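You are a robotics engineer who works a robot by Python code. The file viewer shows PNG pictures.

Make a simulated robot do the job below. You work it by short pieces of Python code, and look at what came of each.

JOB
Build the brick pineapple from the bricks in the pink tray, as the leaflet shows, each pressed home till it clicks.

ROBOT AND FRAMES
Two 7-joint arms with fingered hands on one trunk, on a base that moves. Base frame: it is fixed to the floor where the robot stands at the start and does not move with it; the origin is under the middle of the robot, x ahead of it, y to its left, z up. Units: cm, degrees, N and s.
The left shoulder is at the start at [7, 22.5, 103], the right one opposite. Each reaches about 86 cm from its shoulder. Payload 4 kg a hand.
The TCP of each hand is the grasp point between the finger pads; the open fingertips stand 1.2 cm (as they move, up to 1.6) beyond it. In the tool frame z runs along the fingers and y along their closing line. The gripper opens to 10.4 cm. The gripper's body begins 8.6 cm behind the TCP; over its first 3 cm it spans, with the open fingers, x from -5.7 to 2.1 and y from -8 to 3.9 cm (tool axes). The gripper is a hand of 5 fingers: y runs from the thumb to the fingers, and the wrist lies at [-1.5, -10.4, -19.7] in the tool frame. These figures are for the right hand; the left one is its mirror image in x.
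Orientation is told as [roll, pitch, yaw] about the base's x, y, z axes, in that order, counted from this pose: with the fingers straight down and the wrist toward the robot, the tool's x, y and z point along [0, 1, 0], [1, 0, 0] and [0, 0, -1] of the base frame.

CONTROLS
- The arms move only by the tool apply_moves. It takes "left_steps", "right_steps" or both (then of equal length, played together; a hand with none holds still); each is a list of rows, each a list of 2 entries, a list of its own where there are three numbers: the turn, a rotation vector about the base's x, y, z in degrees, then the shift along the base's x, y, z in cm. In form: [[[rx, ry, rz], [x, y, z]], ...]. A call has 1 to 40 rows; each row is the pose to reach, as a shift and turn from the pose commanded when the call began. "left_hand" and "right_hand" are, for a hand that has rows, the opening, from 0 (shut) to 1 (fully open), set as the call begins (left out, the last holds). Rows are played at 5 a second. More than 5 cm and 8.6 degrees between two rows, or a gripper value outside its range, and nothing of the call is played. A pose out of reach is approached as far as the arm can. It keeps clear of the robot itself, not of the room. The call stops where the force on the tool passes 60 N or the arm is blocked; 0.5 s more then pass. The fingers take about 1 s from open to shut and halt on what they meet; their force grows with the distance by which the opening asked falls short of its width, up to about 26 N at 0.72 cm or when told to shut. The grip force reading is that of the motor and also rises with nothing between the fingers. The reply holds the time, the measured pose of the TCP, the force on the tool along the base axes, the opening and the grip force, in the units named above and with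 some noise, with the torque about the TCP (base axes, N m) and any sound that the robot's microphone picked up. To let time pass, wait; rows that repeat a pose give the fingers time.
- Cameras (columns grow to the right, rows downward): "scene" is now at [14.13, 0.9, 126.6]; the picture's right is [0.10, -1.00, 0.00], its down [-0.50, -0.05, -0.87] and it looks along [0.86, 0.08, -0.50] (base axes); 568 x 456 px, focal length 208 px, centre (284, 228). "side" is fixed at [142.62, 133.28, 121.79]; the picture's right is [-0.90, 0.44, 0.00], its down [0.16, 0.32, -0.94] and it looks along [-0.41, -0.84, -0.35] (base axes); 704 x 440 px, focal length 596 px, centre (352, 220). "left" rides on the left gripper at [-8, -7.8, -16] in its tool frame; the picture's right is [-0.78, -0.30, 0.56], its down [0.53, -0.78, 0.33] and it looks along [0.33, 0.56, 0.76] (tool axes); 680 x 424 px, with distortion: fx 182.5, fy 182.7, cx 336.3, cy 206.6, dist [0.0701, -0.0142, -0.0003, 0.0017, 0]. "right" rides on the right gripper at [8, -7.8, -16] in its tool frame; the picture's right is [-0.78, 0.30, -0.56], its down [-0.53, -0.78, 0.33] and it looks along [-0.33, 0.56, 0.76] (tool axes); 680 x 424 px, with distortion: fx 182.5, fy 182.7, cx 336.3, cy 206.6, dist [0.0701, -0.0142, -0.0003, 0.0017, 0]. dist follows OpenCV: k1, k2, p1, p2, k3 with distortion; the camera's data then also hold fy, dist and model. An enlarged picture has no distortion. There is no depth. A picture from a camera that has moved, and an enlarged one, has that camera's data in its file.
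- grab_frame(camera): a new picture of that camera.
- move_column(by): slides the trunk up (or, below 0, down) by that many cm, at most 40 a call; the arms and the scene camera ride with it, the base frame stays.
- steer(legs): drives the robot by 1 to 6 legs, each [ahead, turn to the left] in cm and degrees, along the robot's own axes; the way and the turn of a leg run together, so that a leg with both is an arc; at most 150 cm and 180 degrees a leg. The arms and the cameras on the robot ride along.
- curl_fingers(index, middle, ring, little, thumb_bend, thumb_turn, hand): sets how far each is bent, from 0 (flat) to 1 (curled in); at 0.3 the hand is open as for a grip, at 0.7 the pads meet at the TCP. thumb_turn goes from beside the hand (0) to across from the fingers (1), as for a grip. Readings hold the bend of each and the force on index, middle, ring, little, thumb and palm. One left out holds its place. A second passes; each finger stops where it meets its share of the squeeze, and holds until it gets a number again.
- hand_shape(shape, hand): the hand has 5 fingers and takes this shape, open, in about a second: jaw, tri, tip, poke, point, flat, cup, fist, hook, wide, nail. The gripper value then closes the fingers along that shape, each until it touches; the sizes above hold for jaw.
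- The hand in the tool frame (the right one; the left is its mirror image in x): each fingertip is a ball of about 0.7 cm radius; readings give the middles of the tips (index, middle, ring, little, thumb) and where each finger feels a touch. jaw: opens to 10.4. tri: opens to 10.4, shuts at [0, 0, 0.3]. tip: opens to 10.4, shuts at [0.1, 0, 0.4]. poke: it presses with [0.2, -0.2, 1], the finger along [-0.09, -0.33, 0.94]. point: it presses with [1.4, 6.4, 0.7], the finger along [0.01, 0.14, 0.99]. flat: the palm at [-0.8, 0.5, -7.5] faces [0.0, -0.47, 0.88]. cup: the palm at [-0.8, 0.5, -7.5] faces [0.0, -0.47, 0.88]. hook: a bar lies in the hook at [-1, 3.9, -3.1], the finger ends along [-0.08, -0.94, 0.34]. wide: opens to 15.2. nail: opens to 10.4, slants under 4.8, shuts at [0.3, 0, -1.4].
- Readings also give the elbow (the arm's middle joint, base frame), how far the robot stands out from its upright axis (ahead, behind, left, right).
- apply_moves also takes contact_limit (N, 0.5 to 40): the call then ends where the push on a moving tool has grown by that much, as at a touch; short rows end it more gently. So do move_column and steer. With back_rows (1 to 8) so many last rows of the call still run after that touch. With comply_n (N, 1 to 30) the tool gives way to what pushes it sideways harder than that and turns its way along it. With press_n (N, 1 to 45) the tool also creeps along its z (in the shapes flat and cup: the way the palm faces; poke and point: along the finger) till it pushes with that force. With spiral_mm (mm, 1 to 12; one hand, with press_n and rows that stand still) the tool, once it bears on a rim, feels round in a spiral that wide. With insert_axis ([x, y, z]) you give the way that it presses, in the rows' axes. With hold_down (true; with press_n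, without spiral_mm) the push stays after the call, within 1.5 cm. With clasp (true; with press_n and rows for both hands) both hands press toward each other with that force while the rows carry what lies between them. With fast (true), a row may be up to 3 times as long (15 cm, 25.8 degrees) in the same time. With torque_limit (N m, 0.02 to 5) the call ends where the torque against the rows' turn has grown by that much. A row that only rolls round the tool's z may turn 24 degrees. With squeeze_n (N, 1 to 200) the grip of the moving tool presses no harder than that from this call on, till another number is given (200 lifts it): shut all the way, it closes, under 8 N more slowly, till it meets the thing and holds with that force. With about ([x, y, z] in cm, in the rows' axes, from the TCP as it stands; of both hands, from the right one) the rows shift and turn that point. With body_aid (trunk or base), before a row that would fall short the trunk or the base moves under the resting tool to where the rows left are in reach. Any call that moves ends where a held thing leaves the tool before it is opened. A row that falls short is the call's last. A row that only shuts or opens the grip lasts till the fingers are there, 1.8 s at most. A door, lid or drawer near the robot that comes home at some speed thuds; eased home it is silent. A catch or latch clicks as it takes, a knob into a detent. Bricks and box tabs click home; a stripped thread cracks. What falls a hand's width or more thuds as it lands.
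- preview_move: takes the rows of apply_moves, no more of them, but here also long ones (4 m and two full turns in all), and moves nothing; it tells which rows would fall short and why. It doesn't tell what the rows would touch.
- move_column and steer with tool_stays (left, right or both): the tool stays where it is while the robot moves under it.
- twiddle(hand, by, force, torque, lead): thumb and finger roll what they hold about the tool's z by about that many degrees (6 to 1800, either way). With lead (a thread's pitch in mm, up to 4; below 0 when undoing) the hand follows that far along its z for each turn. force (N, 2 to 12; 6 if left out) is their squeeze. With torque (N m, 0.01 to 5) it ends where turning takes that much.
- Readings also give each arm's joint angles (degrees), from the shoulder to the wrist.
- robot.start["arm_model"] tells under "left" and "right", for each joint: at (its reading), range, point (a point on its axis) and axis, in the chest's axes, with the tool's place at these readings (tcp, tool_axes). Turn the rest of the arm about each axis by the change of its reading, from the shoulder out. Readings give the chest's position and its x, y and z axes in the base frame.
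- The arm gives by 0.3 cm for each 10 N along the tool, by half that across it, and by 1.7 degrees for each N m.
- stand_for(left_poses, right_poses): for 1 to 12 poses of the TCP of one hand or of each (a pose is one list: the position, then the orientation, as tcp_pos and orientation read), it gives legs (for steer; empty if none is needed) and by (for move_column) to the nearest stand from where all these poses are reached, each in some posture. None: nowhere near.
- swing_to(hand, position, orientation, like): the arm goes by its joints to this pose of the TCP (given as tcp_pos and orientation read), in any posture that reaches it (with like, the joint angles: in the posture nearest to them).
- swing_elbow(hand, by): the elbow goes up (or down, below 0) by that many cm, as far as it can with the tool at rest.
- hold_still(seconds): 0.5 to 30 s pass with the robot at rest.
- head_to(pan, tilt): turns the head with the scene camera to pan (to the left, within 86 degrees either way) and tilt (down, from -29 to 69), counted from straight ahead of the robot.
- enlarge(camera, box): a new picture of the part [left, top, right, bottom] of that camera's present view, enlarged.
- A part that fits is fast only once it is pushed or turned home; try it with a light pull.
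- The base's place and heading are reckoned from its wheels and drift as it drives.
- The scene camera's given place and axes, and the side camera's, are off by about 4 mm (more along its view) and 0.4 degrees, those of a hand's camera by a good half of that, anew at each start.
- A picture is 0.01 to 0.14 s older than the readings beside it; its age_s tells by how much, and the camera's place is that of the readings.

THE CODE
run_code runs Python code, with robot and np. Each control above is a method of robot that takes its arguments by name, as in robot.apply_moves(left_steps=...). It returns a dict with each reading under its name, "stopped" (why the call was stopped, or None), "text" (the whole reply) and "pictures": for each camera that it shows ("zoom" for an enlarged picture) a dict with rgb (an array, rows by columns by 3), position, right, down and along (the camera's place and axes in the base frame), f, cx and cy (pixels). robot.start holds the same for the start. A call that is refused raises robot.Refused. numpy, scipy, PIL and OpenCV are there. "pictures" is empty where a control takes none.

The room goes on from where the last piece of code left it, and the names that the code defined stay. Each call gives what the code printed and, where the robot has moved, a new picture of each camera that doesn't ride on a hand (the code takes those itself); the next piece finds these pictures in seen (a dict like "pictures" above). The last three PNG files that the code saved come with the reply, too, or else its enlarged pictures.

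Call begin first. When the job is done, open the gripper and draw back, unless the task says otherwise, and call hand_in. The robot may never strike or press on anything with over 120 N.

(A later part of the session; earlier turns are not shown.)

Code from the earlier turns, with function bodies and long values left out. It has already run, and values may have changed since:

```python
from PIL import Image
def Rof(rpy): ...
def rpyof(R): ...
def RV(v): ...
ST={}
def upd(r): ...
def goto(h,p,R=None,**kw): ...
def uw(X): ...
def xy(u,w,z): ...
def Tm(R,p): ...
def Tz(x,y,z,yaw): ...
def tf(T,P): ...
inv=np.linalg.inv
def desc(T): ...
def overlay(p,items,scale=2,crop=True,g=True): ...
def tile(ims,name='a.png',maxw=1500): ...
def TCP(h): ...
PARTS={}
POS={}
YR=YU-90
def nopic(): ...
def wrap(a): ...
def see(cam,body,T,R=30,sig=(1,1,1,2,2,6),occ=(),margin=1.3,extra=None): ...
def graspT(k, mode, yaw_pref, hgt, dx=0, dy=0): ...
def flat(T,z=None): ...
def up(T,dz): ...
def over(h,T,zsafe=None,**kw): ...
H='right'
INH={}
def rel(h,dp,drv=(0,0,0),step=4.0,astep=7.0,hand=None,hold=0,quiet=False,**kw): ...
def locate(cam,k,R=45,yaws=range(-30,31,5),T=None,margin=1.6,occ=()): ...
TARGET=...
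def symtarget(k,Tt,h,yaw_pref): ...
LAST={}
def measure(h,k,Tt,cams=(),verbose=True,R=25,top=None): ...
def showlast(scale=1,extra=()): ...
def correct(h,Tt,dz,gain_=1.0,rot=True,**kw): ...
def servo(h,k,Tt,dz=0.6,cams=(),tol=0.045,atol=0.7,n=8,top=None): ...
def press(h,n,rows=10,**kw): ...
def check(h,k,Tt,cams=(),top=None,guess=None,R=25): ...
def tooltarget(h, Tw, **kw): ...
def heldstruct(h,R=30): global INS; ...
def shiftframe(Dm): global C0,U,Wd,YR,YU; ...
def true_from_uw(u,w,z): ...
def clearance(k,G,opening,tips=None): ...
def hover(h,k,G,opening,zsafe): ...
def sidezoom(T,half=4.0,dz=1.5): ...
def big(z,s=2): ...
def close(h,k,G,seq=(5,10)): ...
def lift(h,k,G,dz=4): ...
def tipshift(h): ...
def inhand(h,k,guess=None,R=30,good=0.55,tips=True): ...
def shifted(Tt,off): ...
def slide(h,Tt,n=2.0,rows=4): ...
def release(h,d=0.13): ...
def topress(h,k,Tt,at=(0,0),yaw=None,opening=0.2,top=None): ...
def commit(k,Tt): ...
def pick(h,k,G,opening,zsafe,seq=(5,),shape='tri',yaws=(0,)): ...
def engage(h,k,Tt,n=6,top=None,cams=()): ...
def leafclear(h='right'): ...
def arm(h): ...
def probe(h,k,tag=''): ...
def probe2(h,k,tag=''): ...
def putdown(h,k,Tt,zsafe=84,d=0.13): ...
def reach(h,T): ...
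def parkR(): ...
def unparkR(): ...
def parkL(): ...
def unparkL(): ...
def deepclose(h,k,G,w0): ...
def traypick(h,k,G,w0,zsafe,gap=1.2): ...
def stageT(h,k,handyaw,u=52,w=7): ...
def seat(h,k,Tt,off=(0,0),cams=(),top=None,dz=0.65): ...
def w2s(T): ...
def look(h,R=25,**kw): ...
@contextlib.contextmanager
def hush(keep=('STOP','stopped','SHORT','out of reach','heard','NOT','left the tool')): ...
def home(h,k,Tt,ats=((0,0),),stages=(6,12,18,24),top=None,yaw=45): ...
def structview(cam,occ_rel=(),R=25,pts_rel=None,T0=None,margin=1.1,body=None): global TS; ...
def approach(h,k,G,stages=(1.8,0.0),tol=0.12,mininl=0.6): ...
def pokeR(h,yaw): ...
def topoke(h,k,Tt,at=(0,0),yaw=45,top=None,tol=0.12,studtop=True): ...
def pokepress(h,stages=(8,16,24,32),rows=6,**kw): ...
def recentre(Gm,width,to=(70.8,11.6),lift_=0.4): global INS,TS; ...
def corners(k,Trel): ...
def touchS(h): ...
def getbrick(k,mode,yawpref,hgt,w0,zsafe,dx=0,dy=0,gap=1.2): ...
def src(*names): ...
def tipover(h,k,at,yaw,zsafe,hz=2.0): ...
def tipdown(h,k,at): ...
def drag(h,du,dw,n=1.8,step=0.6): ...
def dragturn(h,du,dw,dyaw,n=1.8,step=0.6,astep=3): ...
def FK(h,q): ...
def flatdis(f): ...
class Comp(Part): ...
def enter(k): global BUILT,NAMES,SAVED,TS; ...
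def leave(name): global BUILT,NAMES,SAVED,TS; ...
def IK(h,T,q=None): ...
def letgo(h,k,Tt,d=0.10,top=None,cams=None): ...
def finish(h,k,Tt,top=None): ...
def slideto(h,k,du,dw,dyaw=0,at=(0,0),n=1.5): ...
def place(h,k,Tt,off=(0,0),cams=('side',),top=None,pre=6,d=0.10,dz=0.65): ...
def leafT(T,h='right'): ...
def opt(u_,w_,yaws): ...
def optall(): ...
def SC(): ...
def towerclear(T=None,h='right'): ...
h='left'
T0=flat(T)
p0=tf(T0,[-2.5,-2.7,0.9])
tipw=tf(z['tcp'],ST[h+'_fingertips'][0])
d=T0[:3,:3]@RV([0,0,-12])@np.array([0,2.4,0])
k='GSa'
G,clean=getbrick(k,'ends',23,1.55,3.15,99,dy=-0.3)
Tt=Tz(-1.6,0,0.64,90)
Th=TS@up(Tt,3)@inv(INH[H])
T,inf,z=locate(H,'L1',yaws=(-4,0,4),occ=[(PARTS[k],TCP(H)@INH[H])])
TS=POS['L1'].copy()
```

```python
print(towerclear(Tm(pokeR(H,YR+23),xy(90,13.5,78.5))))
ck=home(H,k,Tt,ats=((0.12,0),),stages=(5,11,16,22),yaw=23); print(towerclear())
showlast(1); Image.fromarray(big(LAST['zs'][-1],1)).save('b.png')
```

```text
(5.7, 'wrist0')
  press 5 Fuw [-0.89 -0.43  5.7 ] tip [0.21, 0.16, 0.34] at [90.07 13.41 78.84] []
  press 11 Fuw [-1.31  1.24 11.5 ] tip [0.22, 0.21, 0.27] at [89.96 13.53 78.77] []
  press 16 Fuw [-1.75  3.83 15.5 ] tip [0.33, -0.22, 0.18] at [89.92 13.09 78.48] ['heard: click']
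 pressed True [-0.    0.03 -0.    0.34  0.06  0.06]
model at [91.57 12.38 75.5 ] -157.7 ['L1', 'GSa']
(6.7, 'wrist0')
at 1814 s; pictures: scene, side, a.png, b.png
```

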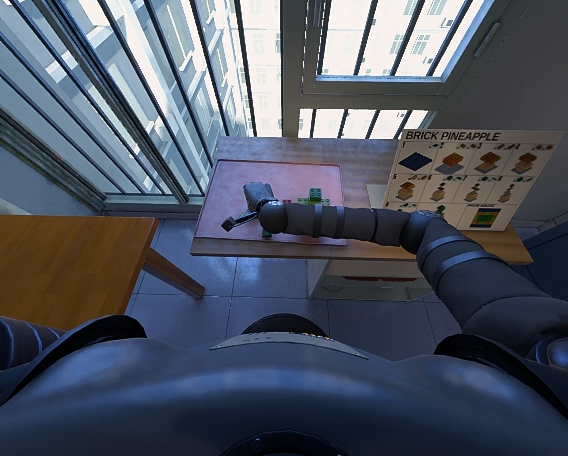

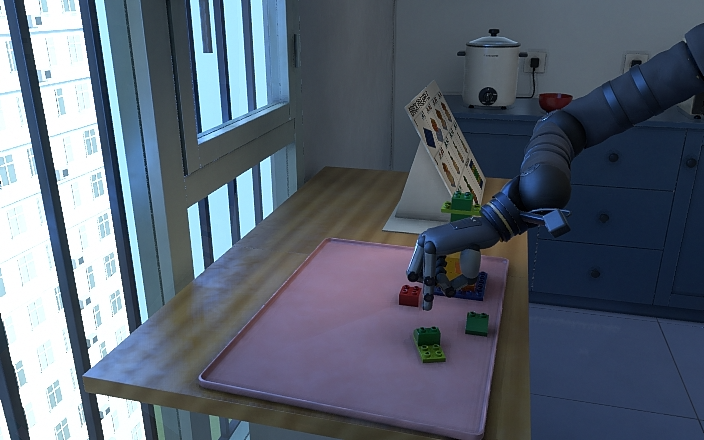

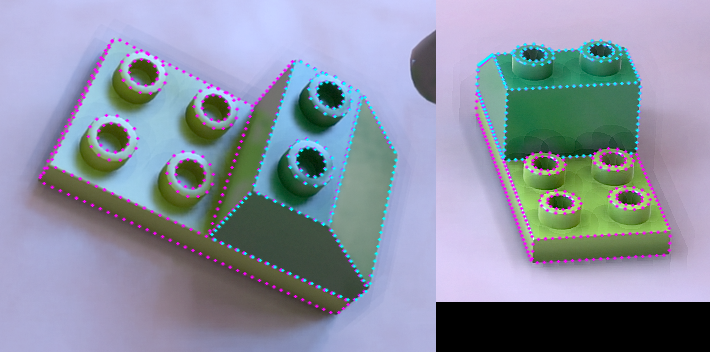

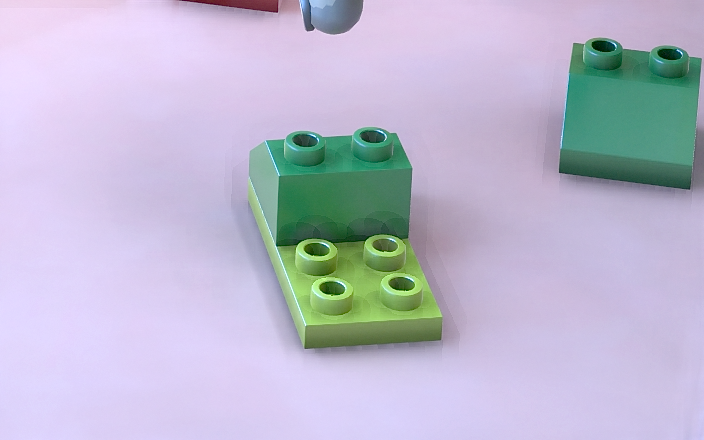

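```python
k='GSb'; h=H
Tp=Tm(pokeR(H,YR+2),xy(84.0,6.4,79)); print(towerclear(Tp),towerclear(up(Tp,3.5)),towerclear(Tm(pokeR(H,YR+2),xy(85,9,79))),towerclear(Tm(Rof([0,0,YR+2]),xy(85,9,77))))
rel(H,[0,0,1],quiet=True)
T,inf,z=tipover(h,k,(0,-0.7),2,83); print(towerclear())
T,inf,z=slideto(h,k,0.3,2.0,at=(0,-0.7)); print(towerclear())
G=graspT(k,'ends',2,1.55,dy=-0.3); print(clearance(k,G,4.35))
tile([overlay(z,[(PARTS[k],T)])])
```

```text
(3.9, 'ring') (4.8, 'ring') (4.2, 'ring') (4.3, 'palm')
reach True True
right tcp [83.26  6.01 81.7 ] yaw 1.4 q [46.3, 12.7, -90.6, 114.5, -10.3, -96.4, 91.1] elbow [48.96 -6.49 93.78] leaf 24.5
 located GSb [84.35  6.6  75.27] 1.7 0.88
(4.5, 'ring')
 tip move [ 0.31 -0.5  -2.33] 0.91
 tip move [-0.06  0.04 -0.56] 0.71
t=1820.6 r uw=[83.2   6.51 78.57] F=[ 0.  -0.8  1.1] T=[0.03 0.   0.01] w=0.0 ff=[0.5, 0.0, 0.1]
   | stopped in row 6 (right hand): the force on the tool changed by as much as was asked
t=1821.8 r uw=[83.18  6.47 78.58] F=[ 0.3 -0.2  2.1] T=[-0.01 -0.04  0.01] w=0.0 ff=[2.7, 0.0, 0.0]
every row is in reach
right fingertips at the last pose, as now bent (base frame): [[92.3, 76.2, 78.2], [89.6, 76.3, 82.7], [88.1, 75.3, 83.2], [87.1, 74.4, 83.6], [90.7, 77.4, 82.3]]
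t=1823.5 r uw=[83.39  8.43 78.68] F=[ 0.  -0.5  2.4] T=[ 0.02 -0.02 -0.01] w=0.0 ff=[2.5, 0.0, 0.1]
 located GSb [84.32  7.39 75.6 ] 5.3 0.92
(3.3, 'ring')
[((-0.42, 'model'), [85.2, 10.2]), ((1.25, 'model'), [83.4, 10.4]), ((4.68, 'model'), [83.8, 4.6])]
at 1825 s; pictures: scene, side, a.png
```

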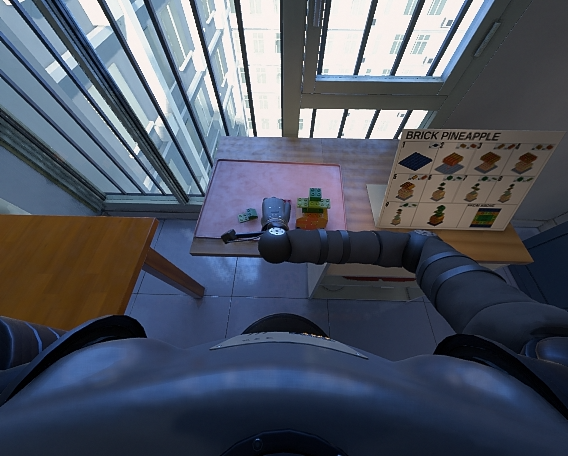

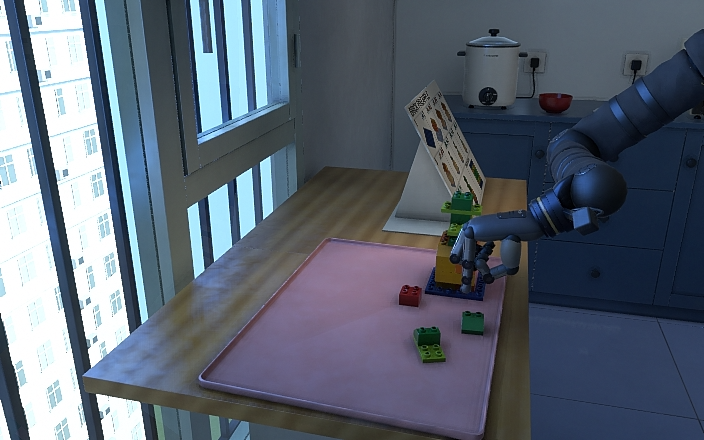

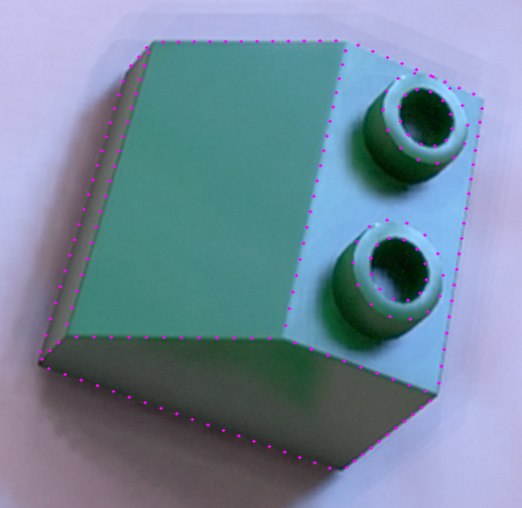

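```python
goto(H,(up(POS[k]@G,6))[:3,3],(POS[k]@G)[:3,:3],quiet=True); print(towerclear())
G,clean=getbrick(k,'ends',2,1.6,3.15,82,dy=-0.3,dx=0.1,gap=0.9); print(towerclear())
print(tf(inv(INH[H]),np.array(ST['right_fingertips'])[[0,1,4]]))
Tt=Tz(1.6,0,0.64,-90); Th=TS@up(shifted(Tt,(0.3,0)),3.3)@inv(INH[H]); print(wrap(rpyof(Th[:3,:3])[2]-YR),reach(H,Th),reach(H,up(Th,-3)),towerclear(up(Th,-3)),towerclear(Th))
assert abs(wrap(rpyof(Th[:3,:3])[2]-YR)-23)<10 and clean
over(H,Th,81.5); arm(H); print(towerclear())
E=measure(H,k,Tt,('side',))
showlast(1)
```

```text
(4.2, 'ring')
[((-0.44, 'model'), [85.2, 10.2]), ((1.24, 'model'), [83.4, 10.3]), ((4.44, 'model'), [83.8, 4.8])] yaw 5.3374800533896405 True
  shut 8 w 2.66 g 8.0 F [-0.8, 0.4, 0.0] ff [4.8, 2.9, 7.6] shift -0.2
 tool in brick [ 0.2  -0.3   1.62] turn [ 2.2   0.28 -1.36]
clean True 2.58
(3.9, 'ring')
[[ 2.08  0.61  1.24]
 [ 2.12 -1.27  1.17]
 [-2.06 -0.2   1.38]]
20.945482065689077 True True (6.5, 'forearm') (7.5, 'forearm')
right tcp [93.17 12.01 81.24] yaw 21.1 q [55.2, -1.4, -78.8, 85.8, 22.7, -77.9, 62.6] elbow [57.07 -3.02 98.1 ] leaf 25.5
(7.6, 'forearm')
 err [-0.    0.37  3.54  0.24 -0.26  0.67] hand only [ 0.01  0.35  3.51  0.07 -0.36  0.86] r:0.46/0.8 side:0.87 joint:0.7
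at 1840 s; pictures: scene, side, a.png
```

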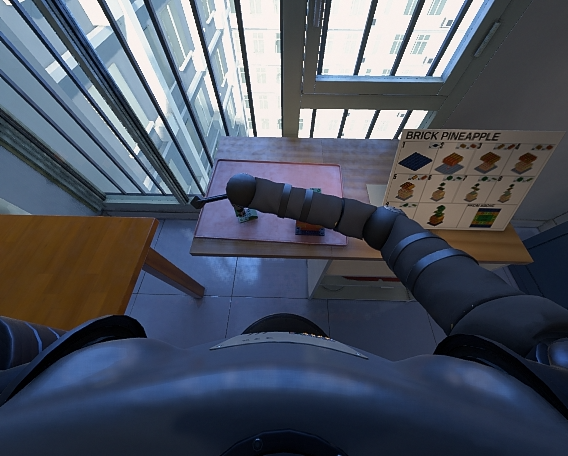

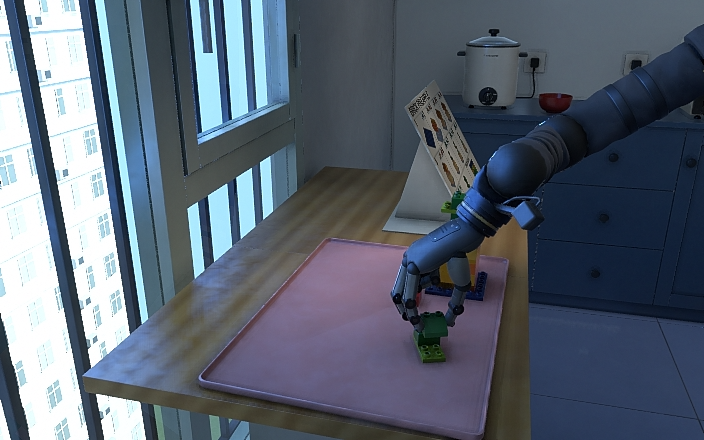

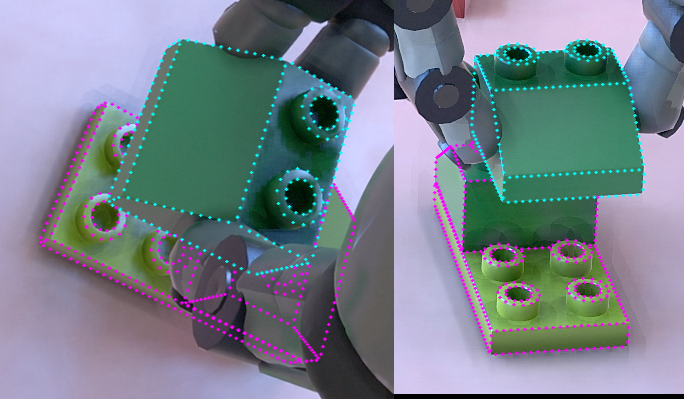

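```python
r=correct(H,shifted(Tt,(0.3,0)),1.8,contact_limit=3); E=measure(H,k,Tt,('side',))
r=correct(H,shifted(Tt,(0.25,0)),0.7,contact_limit=3); E=measure(H,k,Tt,('side',)); print(uw(TS[:3,3]))
showlast(2)
```

```text
err [-0.01  0.32  1.91  0.32 -0.22 -0.03] hand only [-0.02  0.32  1.92 -0.05 -0.14 -0.12] r:0.36/0.81 side:0.77 joint:0.75
 err [ 0.07  0.22  0.68  0.94  0.46 -0.49] hand only [ 0.04  0.24  0.77  0.31  0.45 -0.84] r:0.32/0.75 side:0.59 joint:0.75
[91.45 12.47 75.34]
at 1842 s; pictures: scene, side, a.png
```

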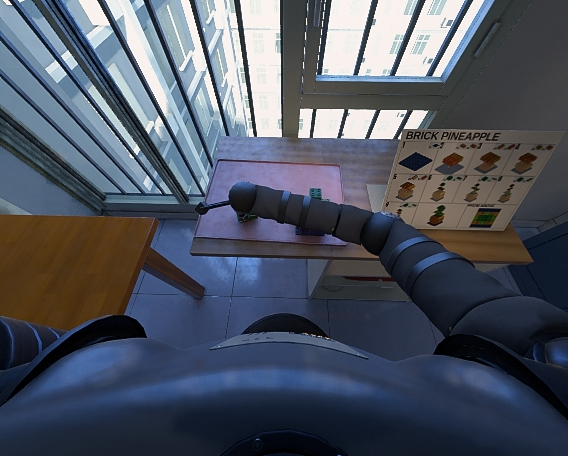

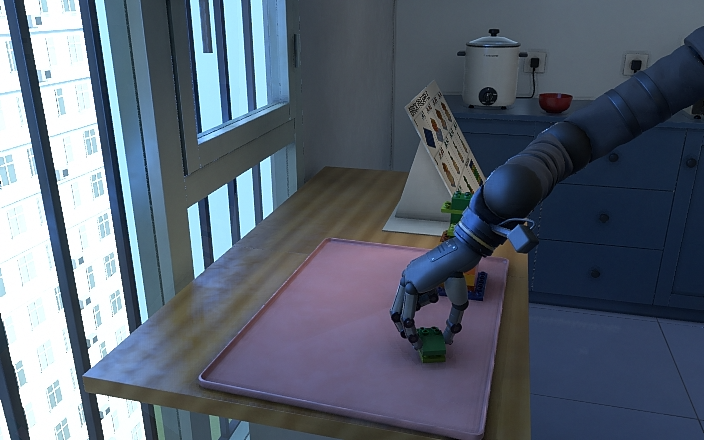

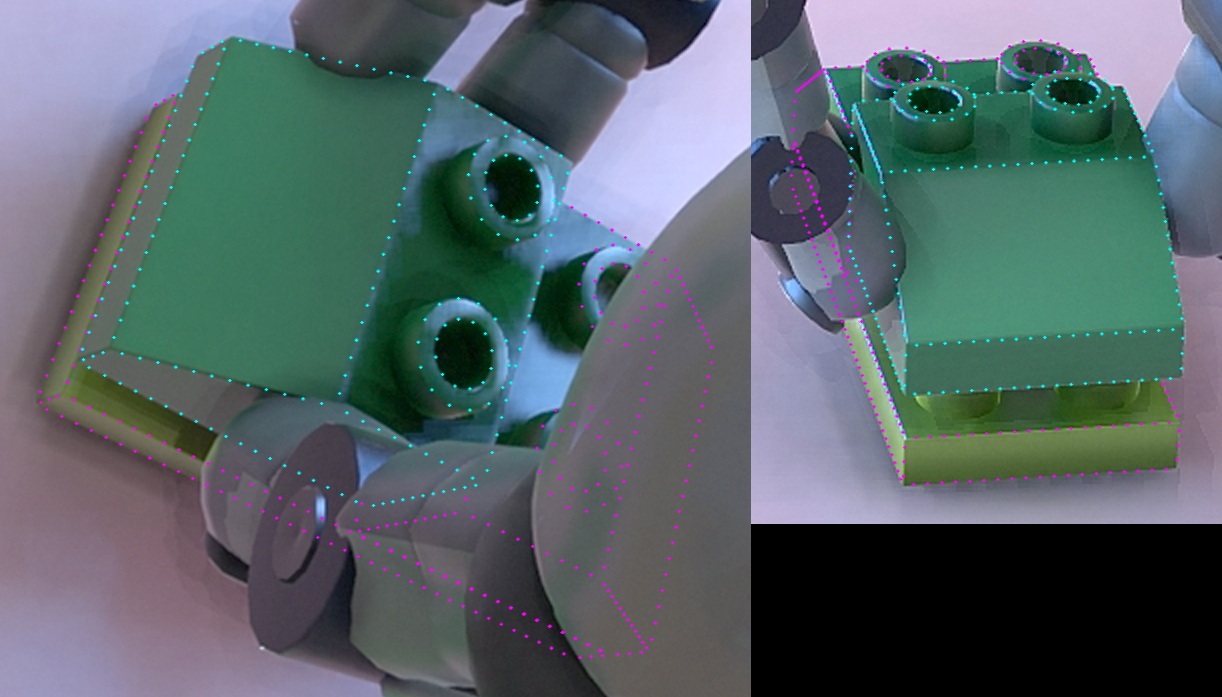

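```python
for i in range(3):
    r=correct(H,shifted(Tt,(0.03,0)),0.62,contact_limit=3); E=measure(H,k,Tt,('side',)); print(uw(LAST['TSh'][:3,3]),wrap(desc(LAST['TSh'])[5]-YR))
    if np.abs(E[:2]).max()<0.07 and abs(E[5])<1.2: break
assert np.abs(E[:2]).max()<0.2
ok=engage(H,k,Tt,cams=('side',),n=4); print(ok,uw(LAST['TSh'][:3,3]))
showlast(2)
```

```text
err [ 0.07  0.09  0.62  1.06 -0.54 -0.25] hand only [-0.03  0.14  0.78  0.01 -0.19 -0.75] r:0.31/0.77 side:0.59 joint:0.67
[91.46 12.5  75.29] 112.88323136401459
 err [-0.    0.04  0.5  -1.12  0.07  0.13] hand only [-0.02  0.06  0.54 -1.31  0.03  0.04] r:0.33/0.77 side:0.61 joint:0.76
[91.4  12.46 75.45] 112.68130205808461
t=1844.9 r uw=[92.71 12.   77.93] F=[0.3 0.1 1.7] T=[-0.02 -0.02 -0.02] w=2.58 ff=[6.1, 3.4, 9.4]
 err [ 0.01 -0.01  0.33 -0.78  0.44  0.33] hand only [ 0.   -0.01  0.34 -0.89  0.36  0.39] r:0.31/0.81 side:0.66 joint:0.77
True [91.5  12.42 75.53]
at 1845 s; pictures: scene, side, a.png
```

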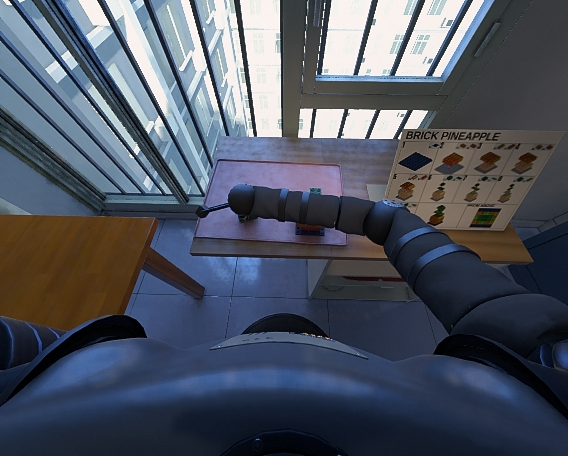

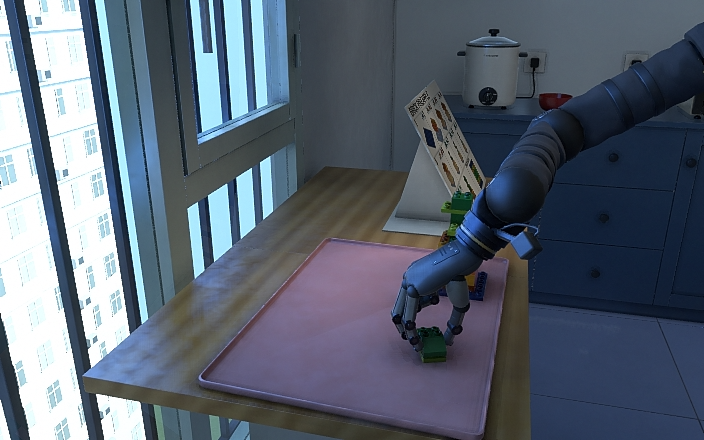

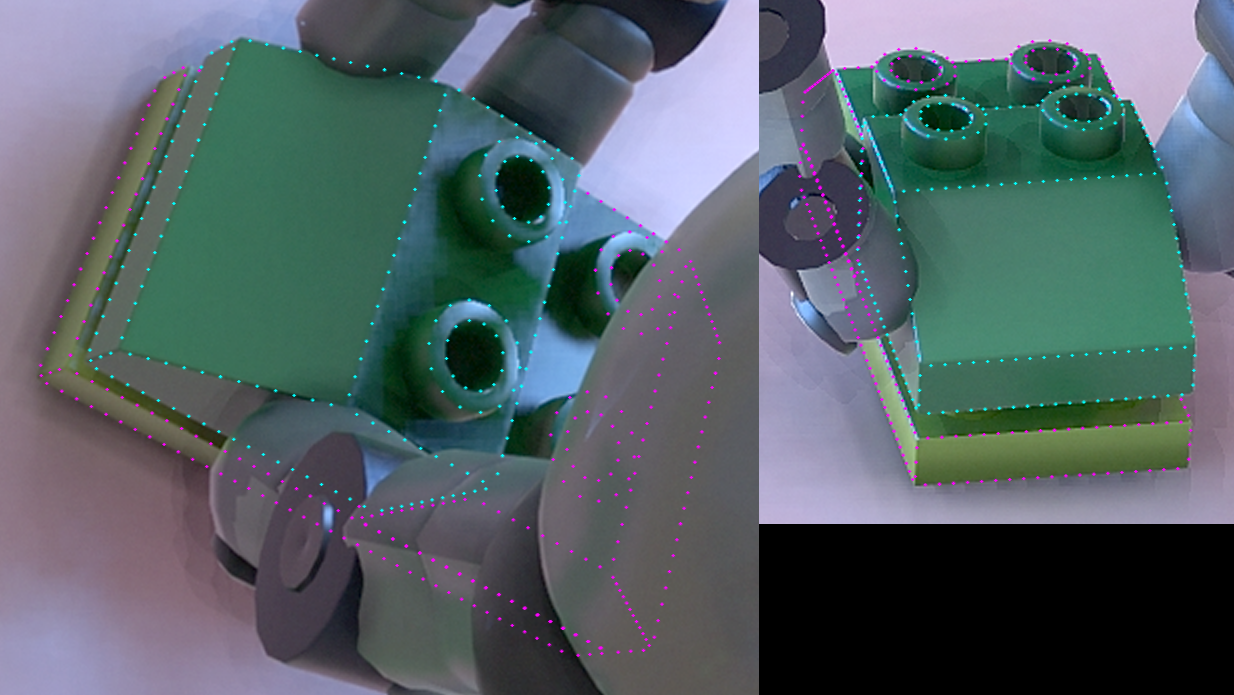

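```python
with hush():
    r=press(H,6,5); E=measure(H,k,Tt,('side',)); E=letgo(H,k,Tt)
print(E); assert np.abs(E[:2]).max()<0.08 and E[2]<0.42
ck=home(H,k,Tt,ats=((-0.15,0),),stages=(5,11,16,22),yaw=22); print(towerclear())
showlast(1); Image.fromarray(big(LAST['zs'][-1],1)).save('b.png')
```

```text
[0.03 0.09 0.35 0.44 0.62 0.12]
Traceback (most recent call last):
  File "code175", line 3, in <module>
    print(E); assert np.abs(E[:2]).max()<0.08 and E[2]<0.42
                     ^^^^^^^^^^^^^^^^^^^^^^^^^^^^^^^^^^^^^^
AssertionError
at 1851 s; pictures: scene, side, 3039_zoom.png, 3042_zoom.png, 3043_zoom.png
```

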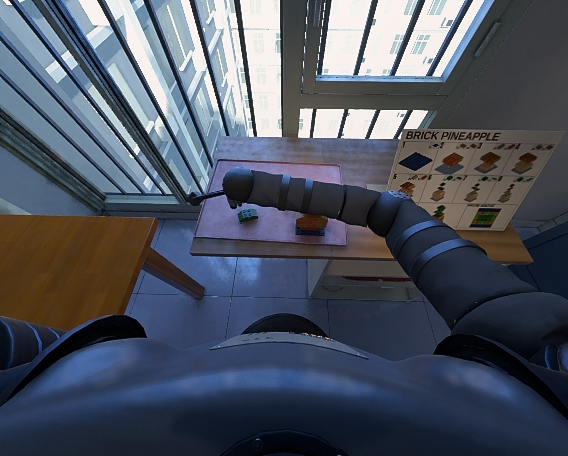

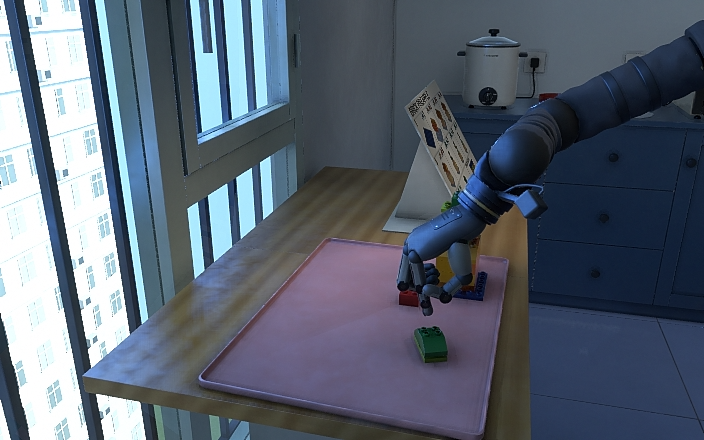

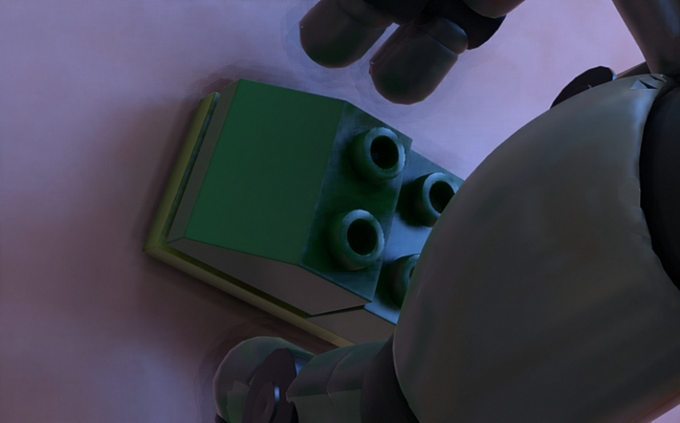

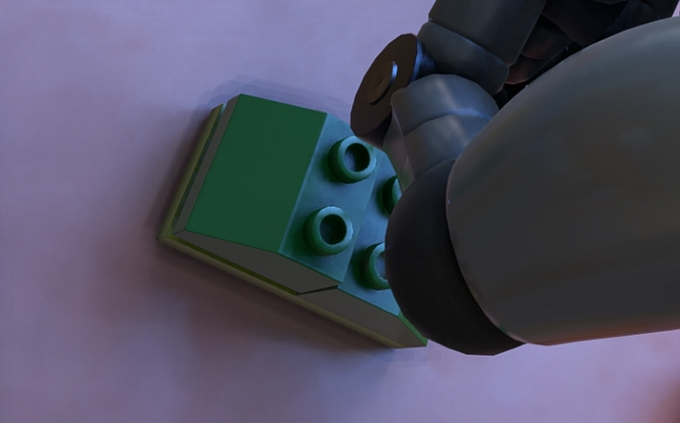

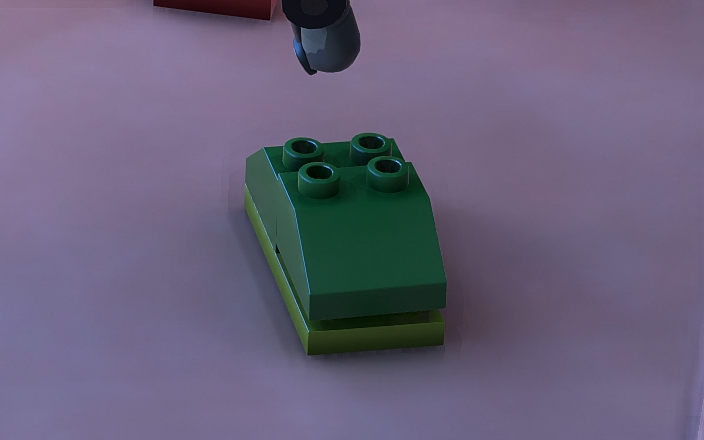

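```python
r=topoke(H,k,Tt,at=(-0.15,0),yaw=22); E=check(H,k,Tt,['side'],guess=up(Tt,0.33)); print(towerclear())
showlast(2)
```

```text
check [-0.01  0.01  0.33 -0.26  1.3  -0.35] r:0.68 0.93 tool [-0.38 -0.55  5.39]
   tip off [ 0.13  0.07 -1.23]
 check [-0.09  0.02  0.43 -0.53  1.56 -0.19] r:0.51 0.66 tool [-0.47 -0.41  4.32]
   tip off [-0.01 -0.03 -0.15]
 check [0.03 0.   0.33 0.32 0.7  0.37] r:0.48 side:0.8 0.58 tool [-0.5  -0.42  3.74]
(7.6, 'forearm')
at 1856 s; pictures: scene, side, a.png
```

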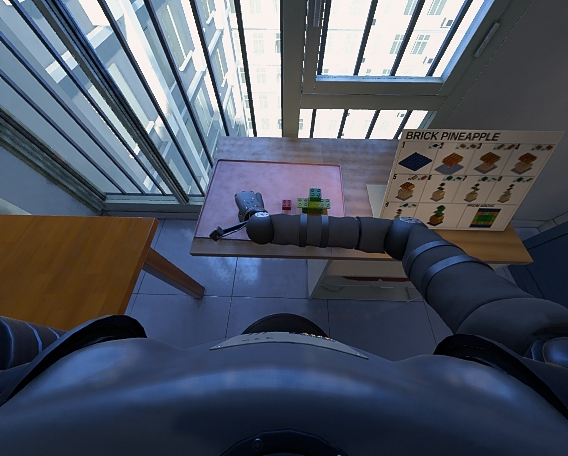

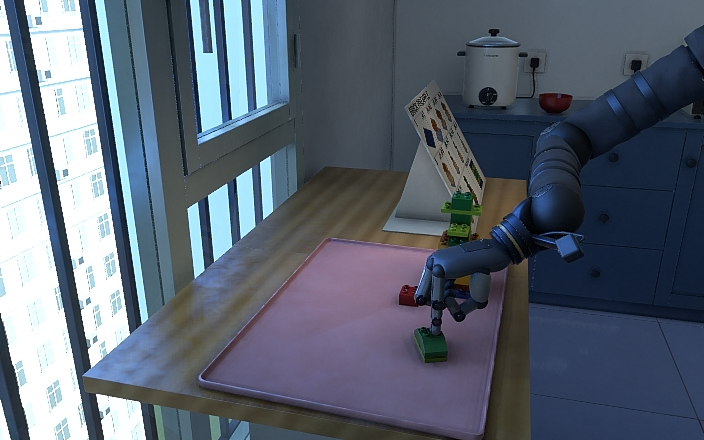

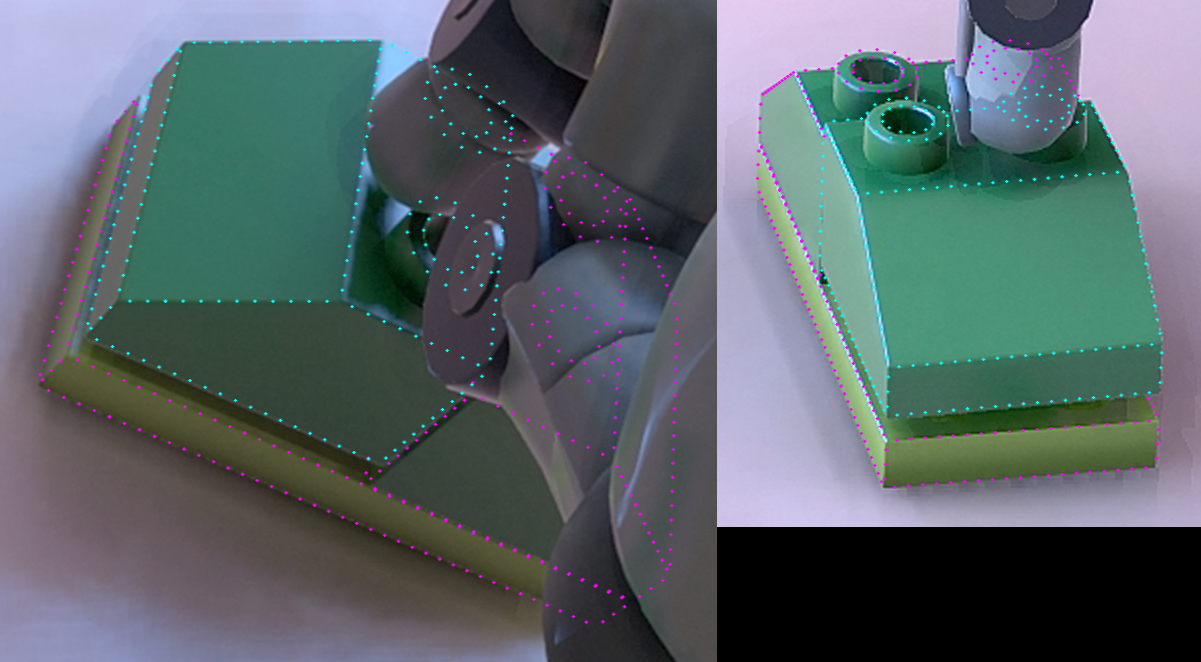

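```python
tipS=tf(LAST['tool'],ST['right_fingertips'][0]); print(ST['right_fingertips'][0],tipS)
e=np.array([1.6-0.15,0,0])-tipS; e[2]=0; print(e)
if np.abs(e).max()>0.15:
    rel(H,LAST['TSh'][:3,:3]@e,step=0.2,quiet=True,hold=1,contact_limit=2); E=check(H,k,Tt,['side'],guess=up(Tt,0.33)); print(tf(LAST['tool'],ST['right_fingertips'][0]))
ck=pokepress(H,(5,11,16,22))
E=finish(H,k,Tt)
showlast(1); Image.fromarray(big(LAST['zs'][-1],1)).save('b.png')
```

```text
[0.25, 0.06, 0.29] [1.45 0.35 4.15]
[ 0.   -0.35  0.  ]
 check [0.02 0.   0.32 0.63 0.99 0.16] r:0.45 side:0.81 0.55 tool [-0.31 -0.27  3.75]
[1.61 0.12 4.2 ]
  press 5 Fuw [ 0.47 -0.53  6.3 ] tip [0.17, 0.07, 0.27] at [92.75 11.71 78.89] []
  press 11 Fuw [-0.1  -0.43 10.5 ] tip [0.17, 0.12, 0.21] at [92.83 11.78 78.74] []
  press 16 Fuw [-0.95  0.27 15.  ] tip [0.18, 0.03, 0.27] at [92.7  11.73 78.61] ['heard: click']
t=1862.5 r uw=[92.5  11.63 78.9 ] F=[ 0.2 -1.   1.1] T=[ 0.03  0.03 -0.01] w=0.0 ff=[0.9, 0.0, 0.0]
 check [ 0.01  0.01  0.01  0.88 -0.16  0.17] r:0.66 side:0.95 0.76 tool [-0.11 -0.18  5.79]
at 1864 s; pictures: scene, side, a.png, b.png
```

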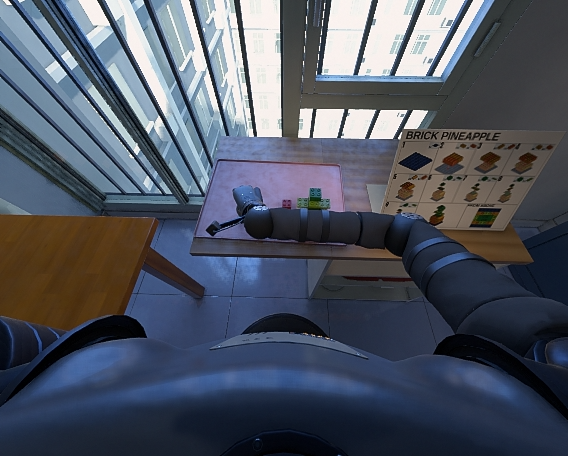

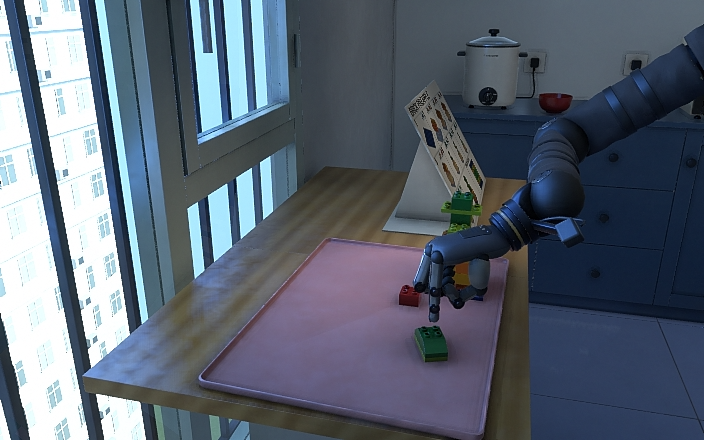

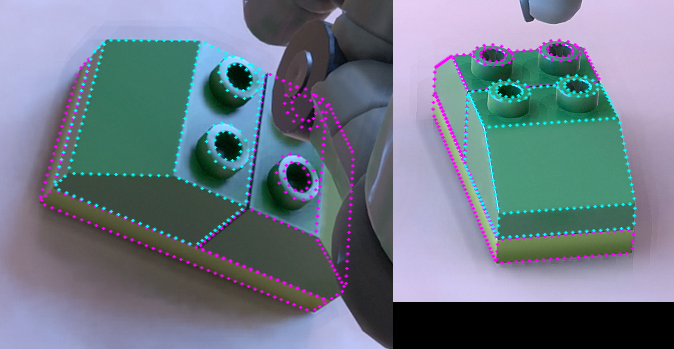

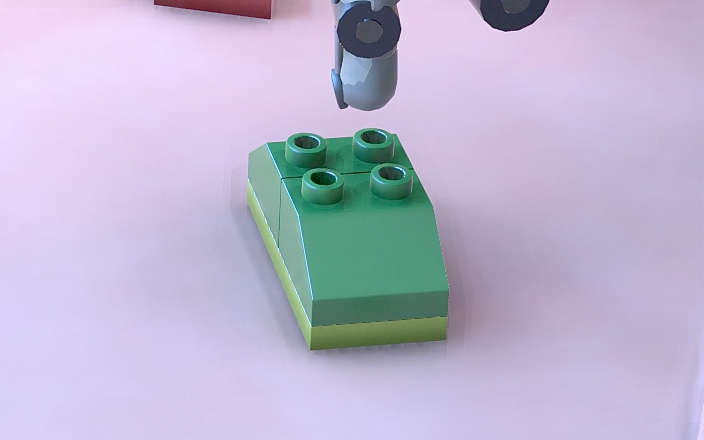

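```python
commit(k,Tt); leave('C9'); k='C9'
G=graspT(k,'across',22,0.64+1.5)
goto(H,(up(POS[k]@G,6))[:3,3],(POS[k]@G)[:3,:3],quiet=True); print(towerclear(),towerclear(POS[k]@G))
G,clean=getbrick(k,'across',22,0.64+1.5,3.15,83)
print(tf(inv(INH[H]),np.array(ST['right_fingertips'])[[0,1,4]]),towerclear())
Tt=symtarget(k,TARGET['L_9'],H,0); Th=TS@up(Tt,3)@inv(INH[H]); print(wrap(rpyof(Th[:3,:3])[2]-YR),reach(H,Th),reach(H,up(Th,-3)),Th[2,3])
assert clean
over(H,Th,97); arm(H)
E=measure(H,k,Tt,('side',))
showlast(1)
```

```text
model at [91.24 12.32 75.47] -156.4 ['L1', 'GSa', 'GSb']
(8.6, 'forearm') (5.9, 'forearm')
[((9, ''), [93.2, 14.6]), ((9, ''), [91.6, 15.3]), ((9, ''), [90.1, 9.7])] yaw 23.593450576386232 True
  shut 8 w 2.72 g 8.1 F [0.4, -0.6, 0.7] ff [4.0, 3.3, 7.2] shift -0.17
 tool in brick [-0.08 -0.2   2.06] turn [0.64 0.04 0.18]
clean True 2.71
[[ 0.8  -2.11  1.6 ]
 [-0.99 -2.24  1.64]
 [-0.08  2.01  1.76]] (7.5, 'forearm')
0.32223048761173345 True True 96.63933363195535
right tcp [69.92 11.36 96.41] yaw 0.1 q [67.8, 29.5, -66.2, 121.7, 42.0, -104.4, 74.9] elbow [ 39.42  -2.53 106.16] leaf 26.8
 err [-0.27 -0.    3.04  0.62 -0.02 -0.36] hand only [-0.28  0.    3.04  0.68  0.16 -0.44] r:0.76/0.72 side:0.79 joint:0.78
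at 1880 s; pictures: scene, side, a.png
```

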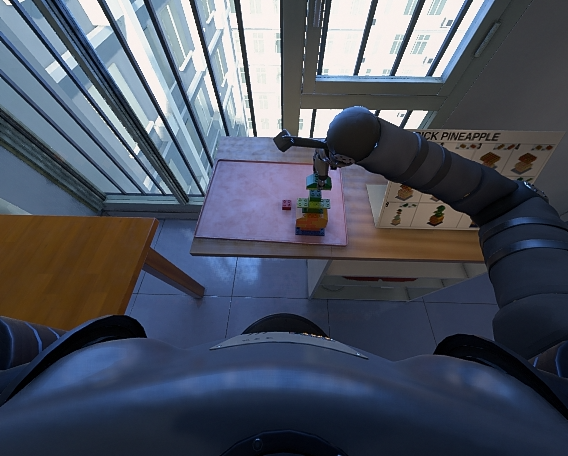

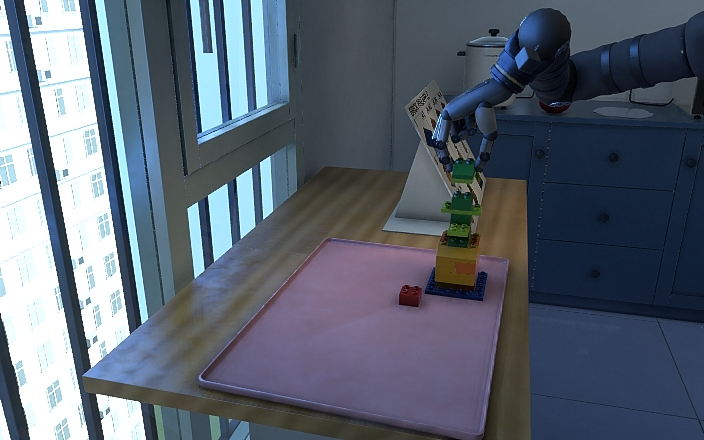

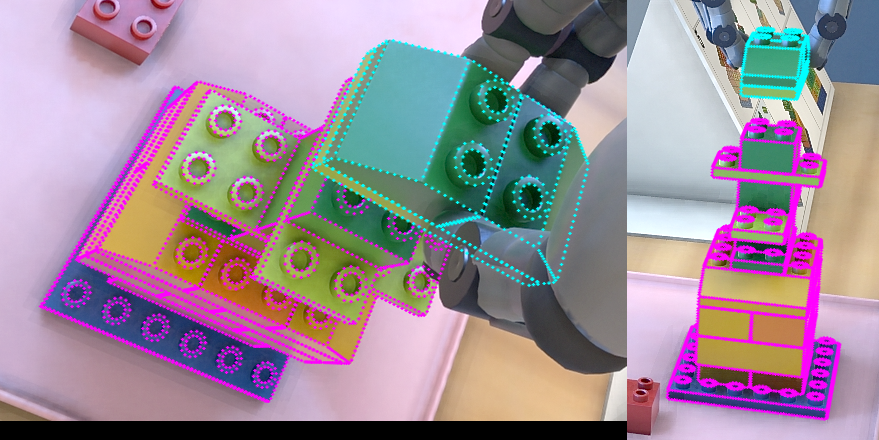

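```python
place(H,k,Tt,cams=('side',),pre=6)
print([(y,reach(H,Tm(pokeR(H,YR+y),xy(70.2,11.3,98))),reach(H,Tm(pokeR(H,YR+y),xy(70.2,11.3,94)))) for y in (0,45,90)])
ck=home(H,k,Tt,stages=(5,11,16,22),yaw=0); arm(H)
showlast(); Image.fromarray(big(LAST['zs'][-1],2)).save('b.png')
```

```text
engaged [ 0.01 -0.    0.35  0.27 -0.13 -0.04]
 released [ 0.02 -0.    0.32  0.04  0.38  0.16] model [70.37 11.14 75.59]
[(0, True, True), (45, True, True), (90, True, True)]
  press 5 Fuw [-0.7  -0.06  5.5 ] tip [0.22, -0.01, 0.32] at [70.3  11.1  94.87] []
  press 11 Fuw [ 0.24 -0.33  9.6 ] tip [0.18, 0.12, 0.37] at [70.44 11.21 94.58] ['heard: click']
 pressed True [ 0.01 -0.    0.01 -0.07  0.08  0.  ]
model at [70.33 11.46 75.46] 0.3 ['PL', 'O4c', 'Y4c', 'O4b', 'Y4b', 'Y4a', 'Y3b', 'O3a', 'Y3a', 'O3b', 'O4a', 'YSb', 'YSa', 'C6', 'C7', 'C8', 'C9']
right tcp [70.08 10.96 97.76] yaw -1.1 q [63.7, 34.6, -72.5, 135.1, 17.7, -99.9, 83.1] elbow [ 37.11  -4.59 104.55] leaf 28.0
at 1900 s; pictures: scene, side, a.png, b.png
```

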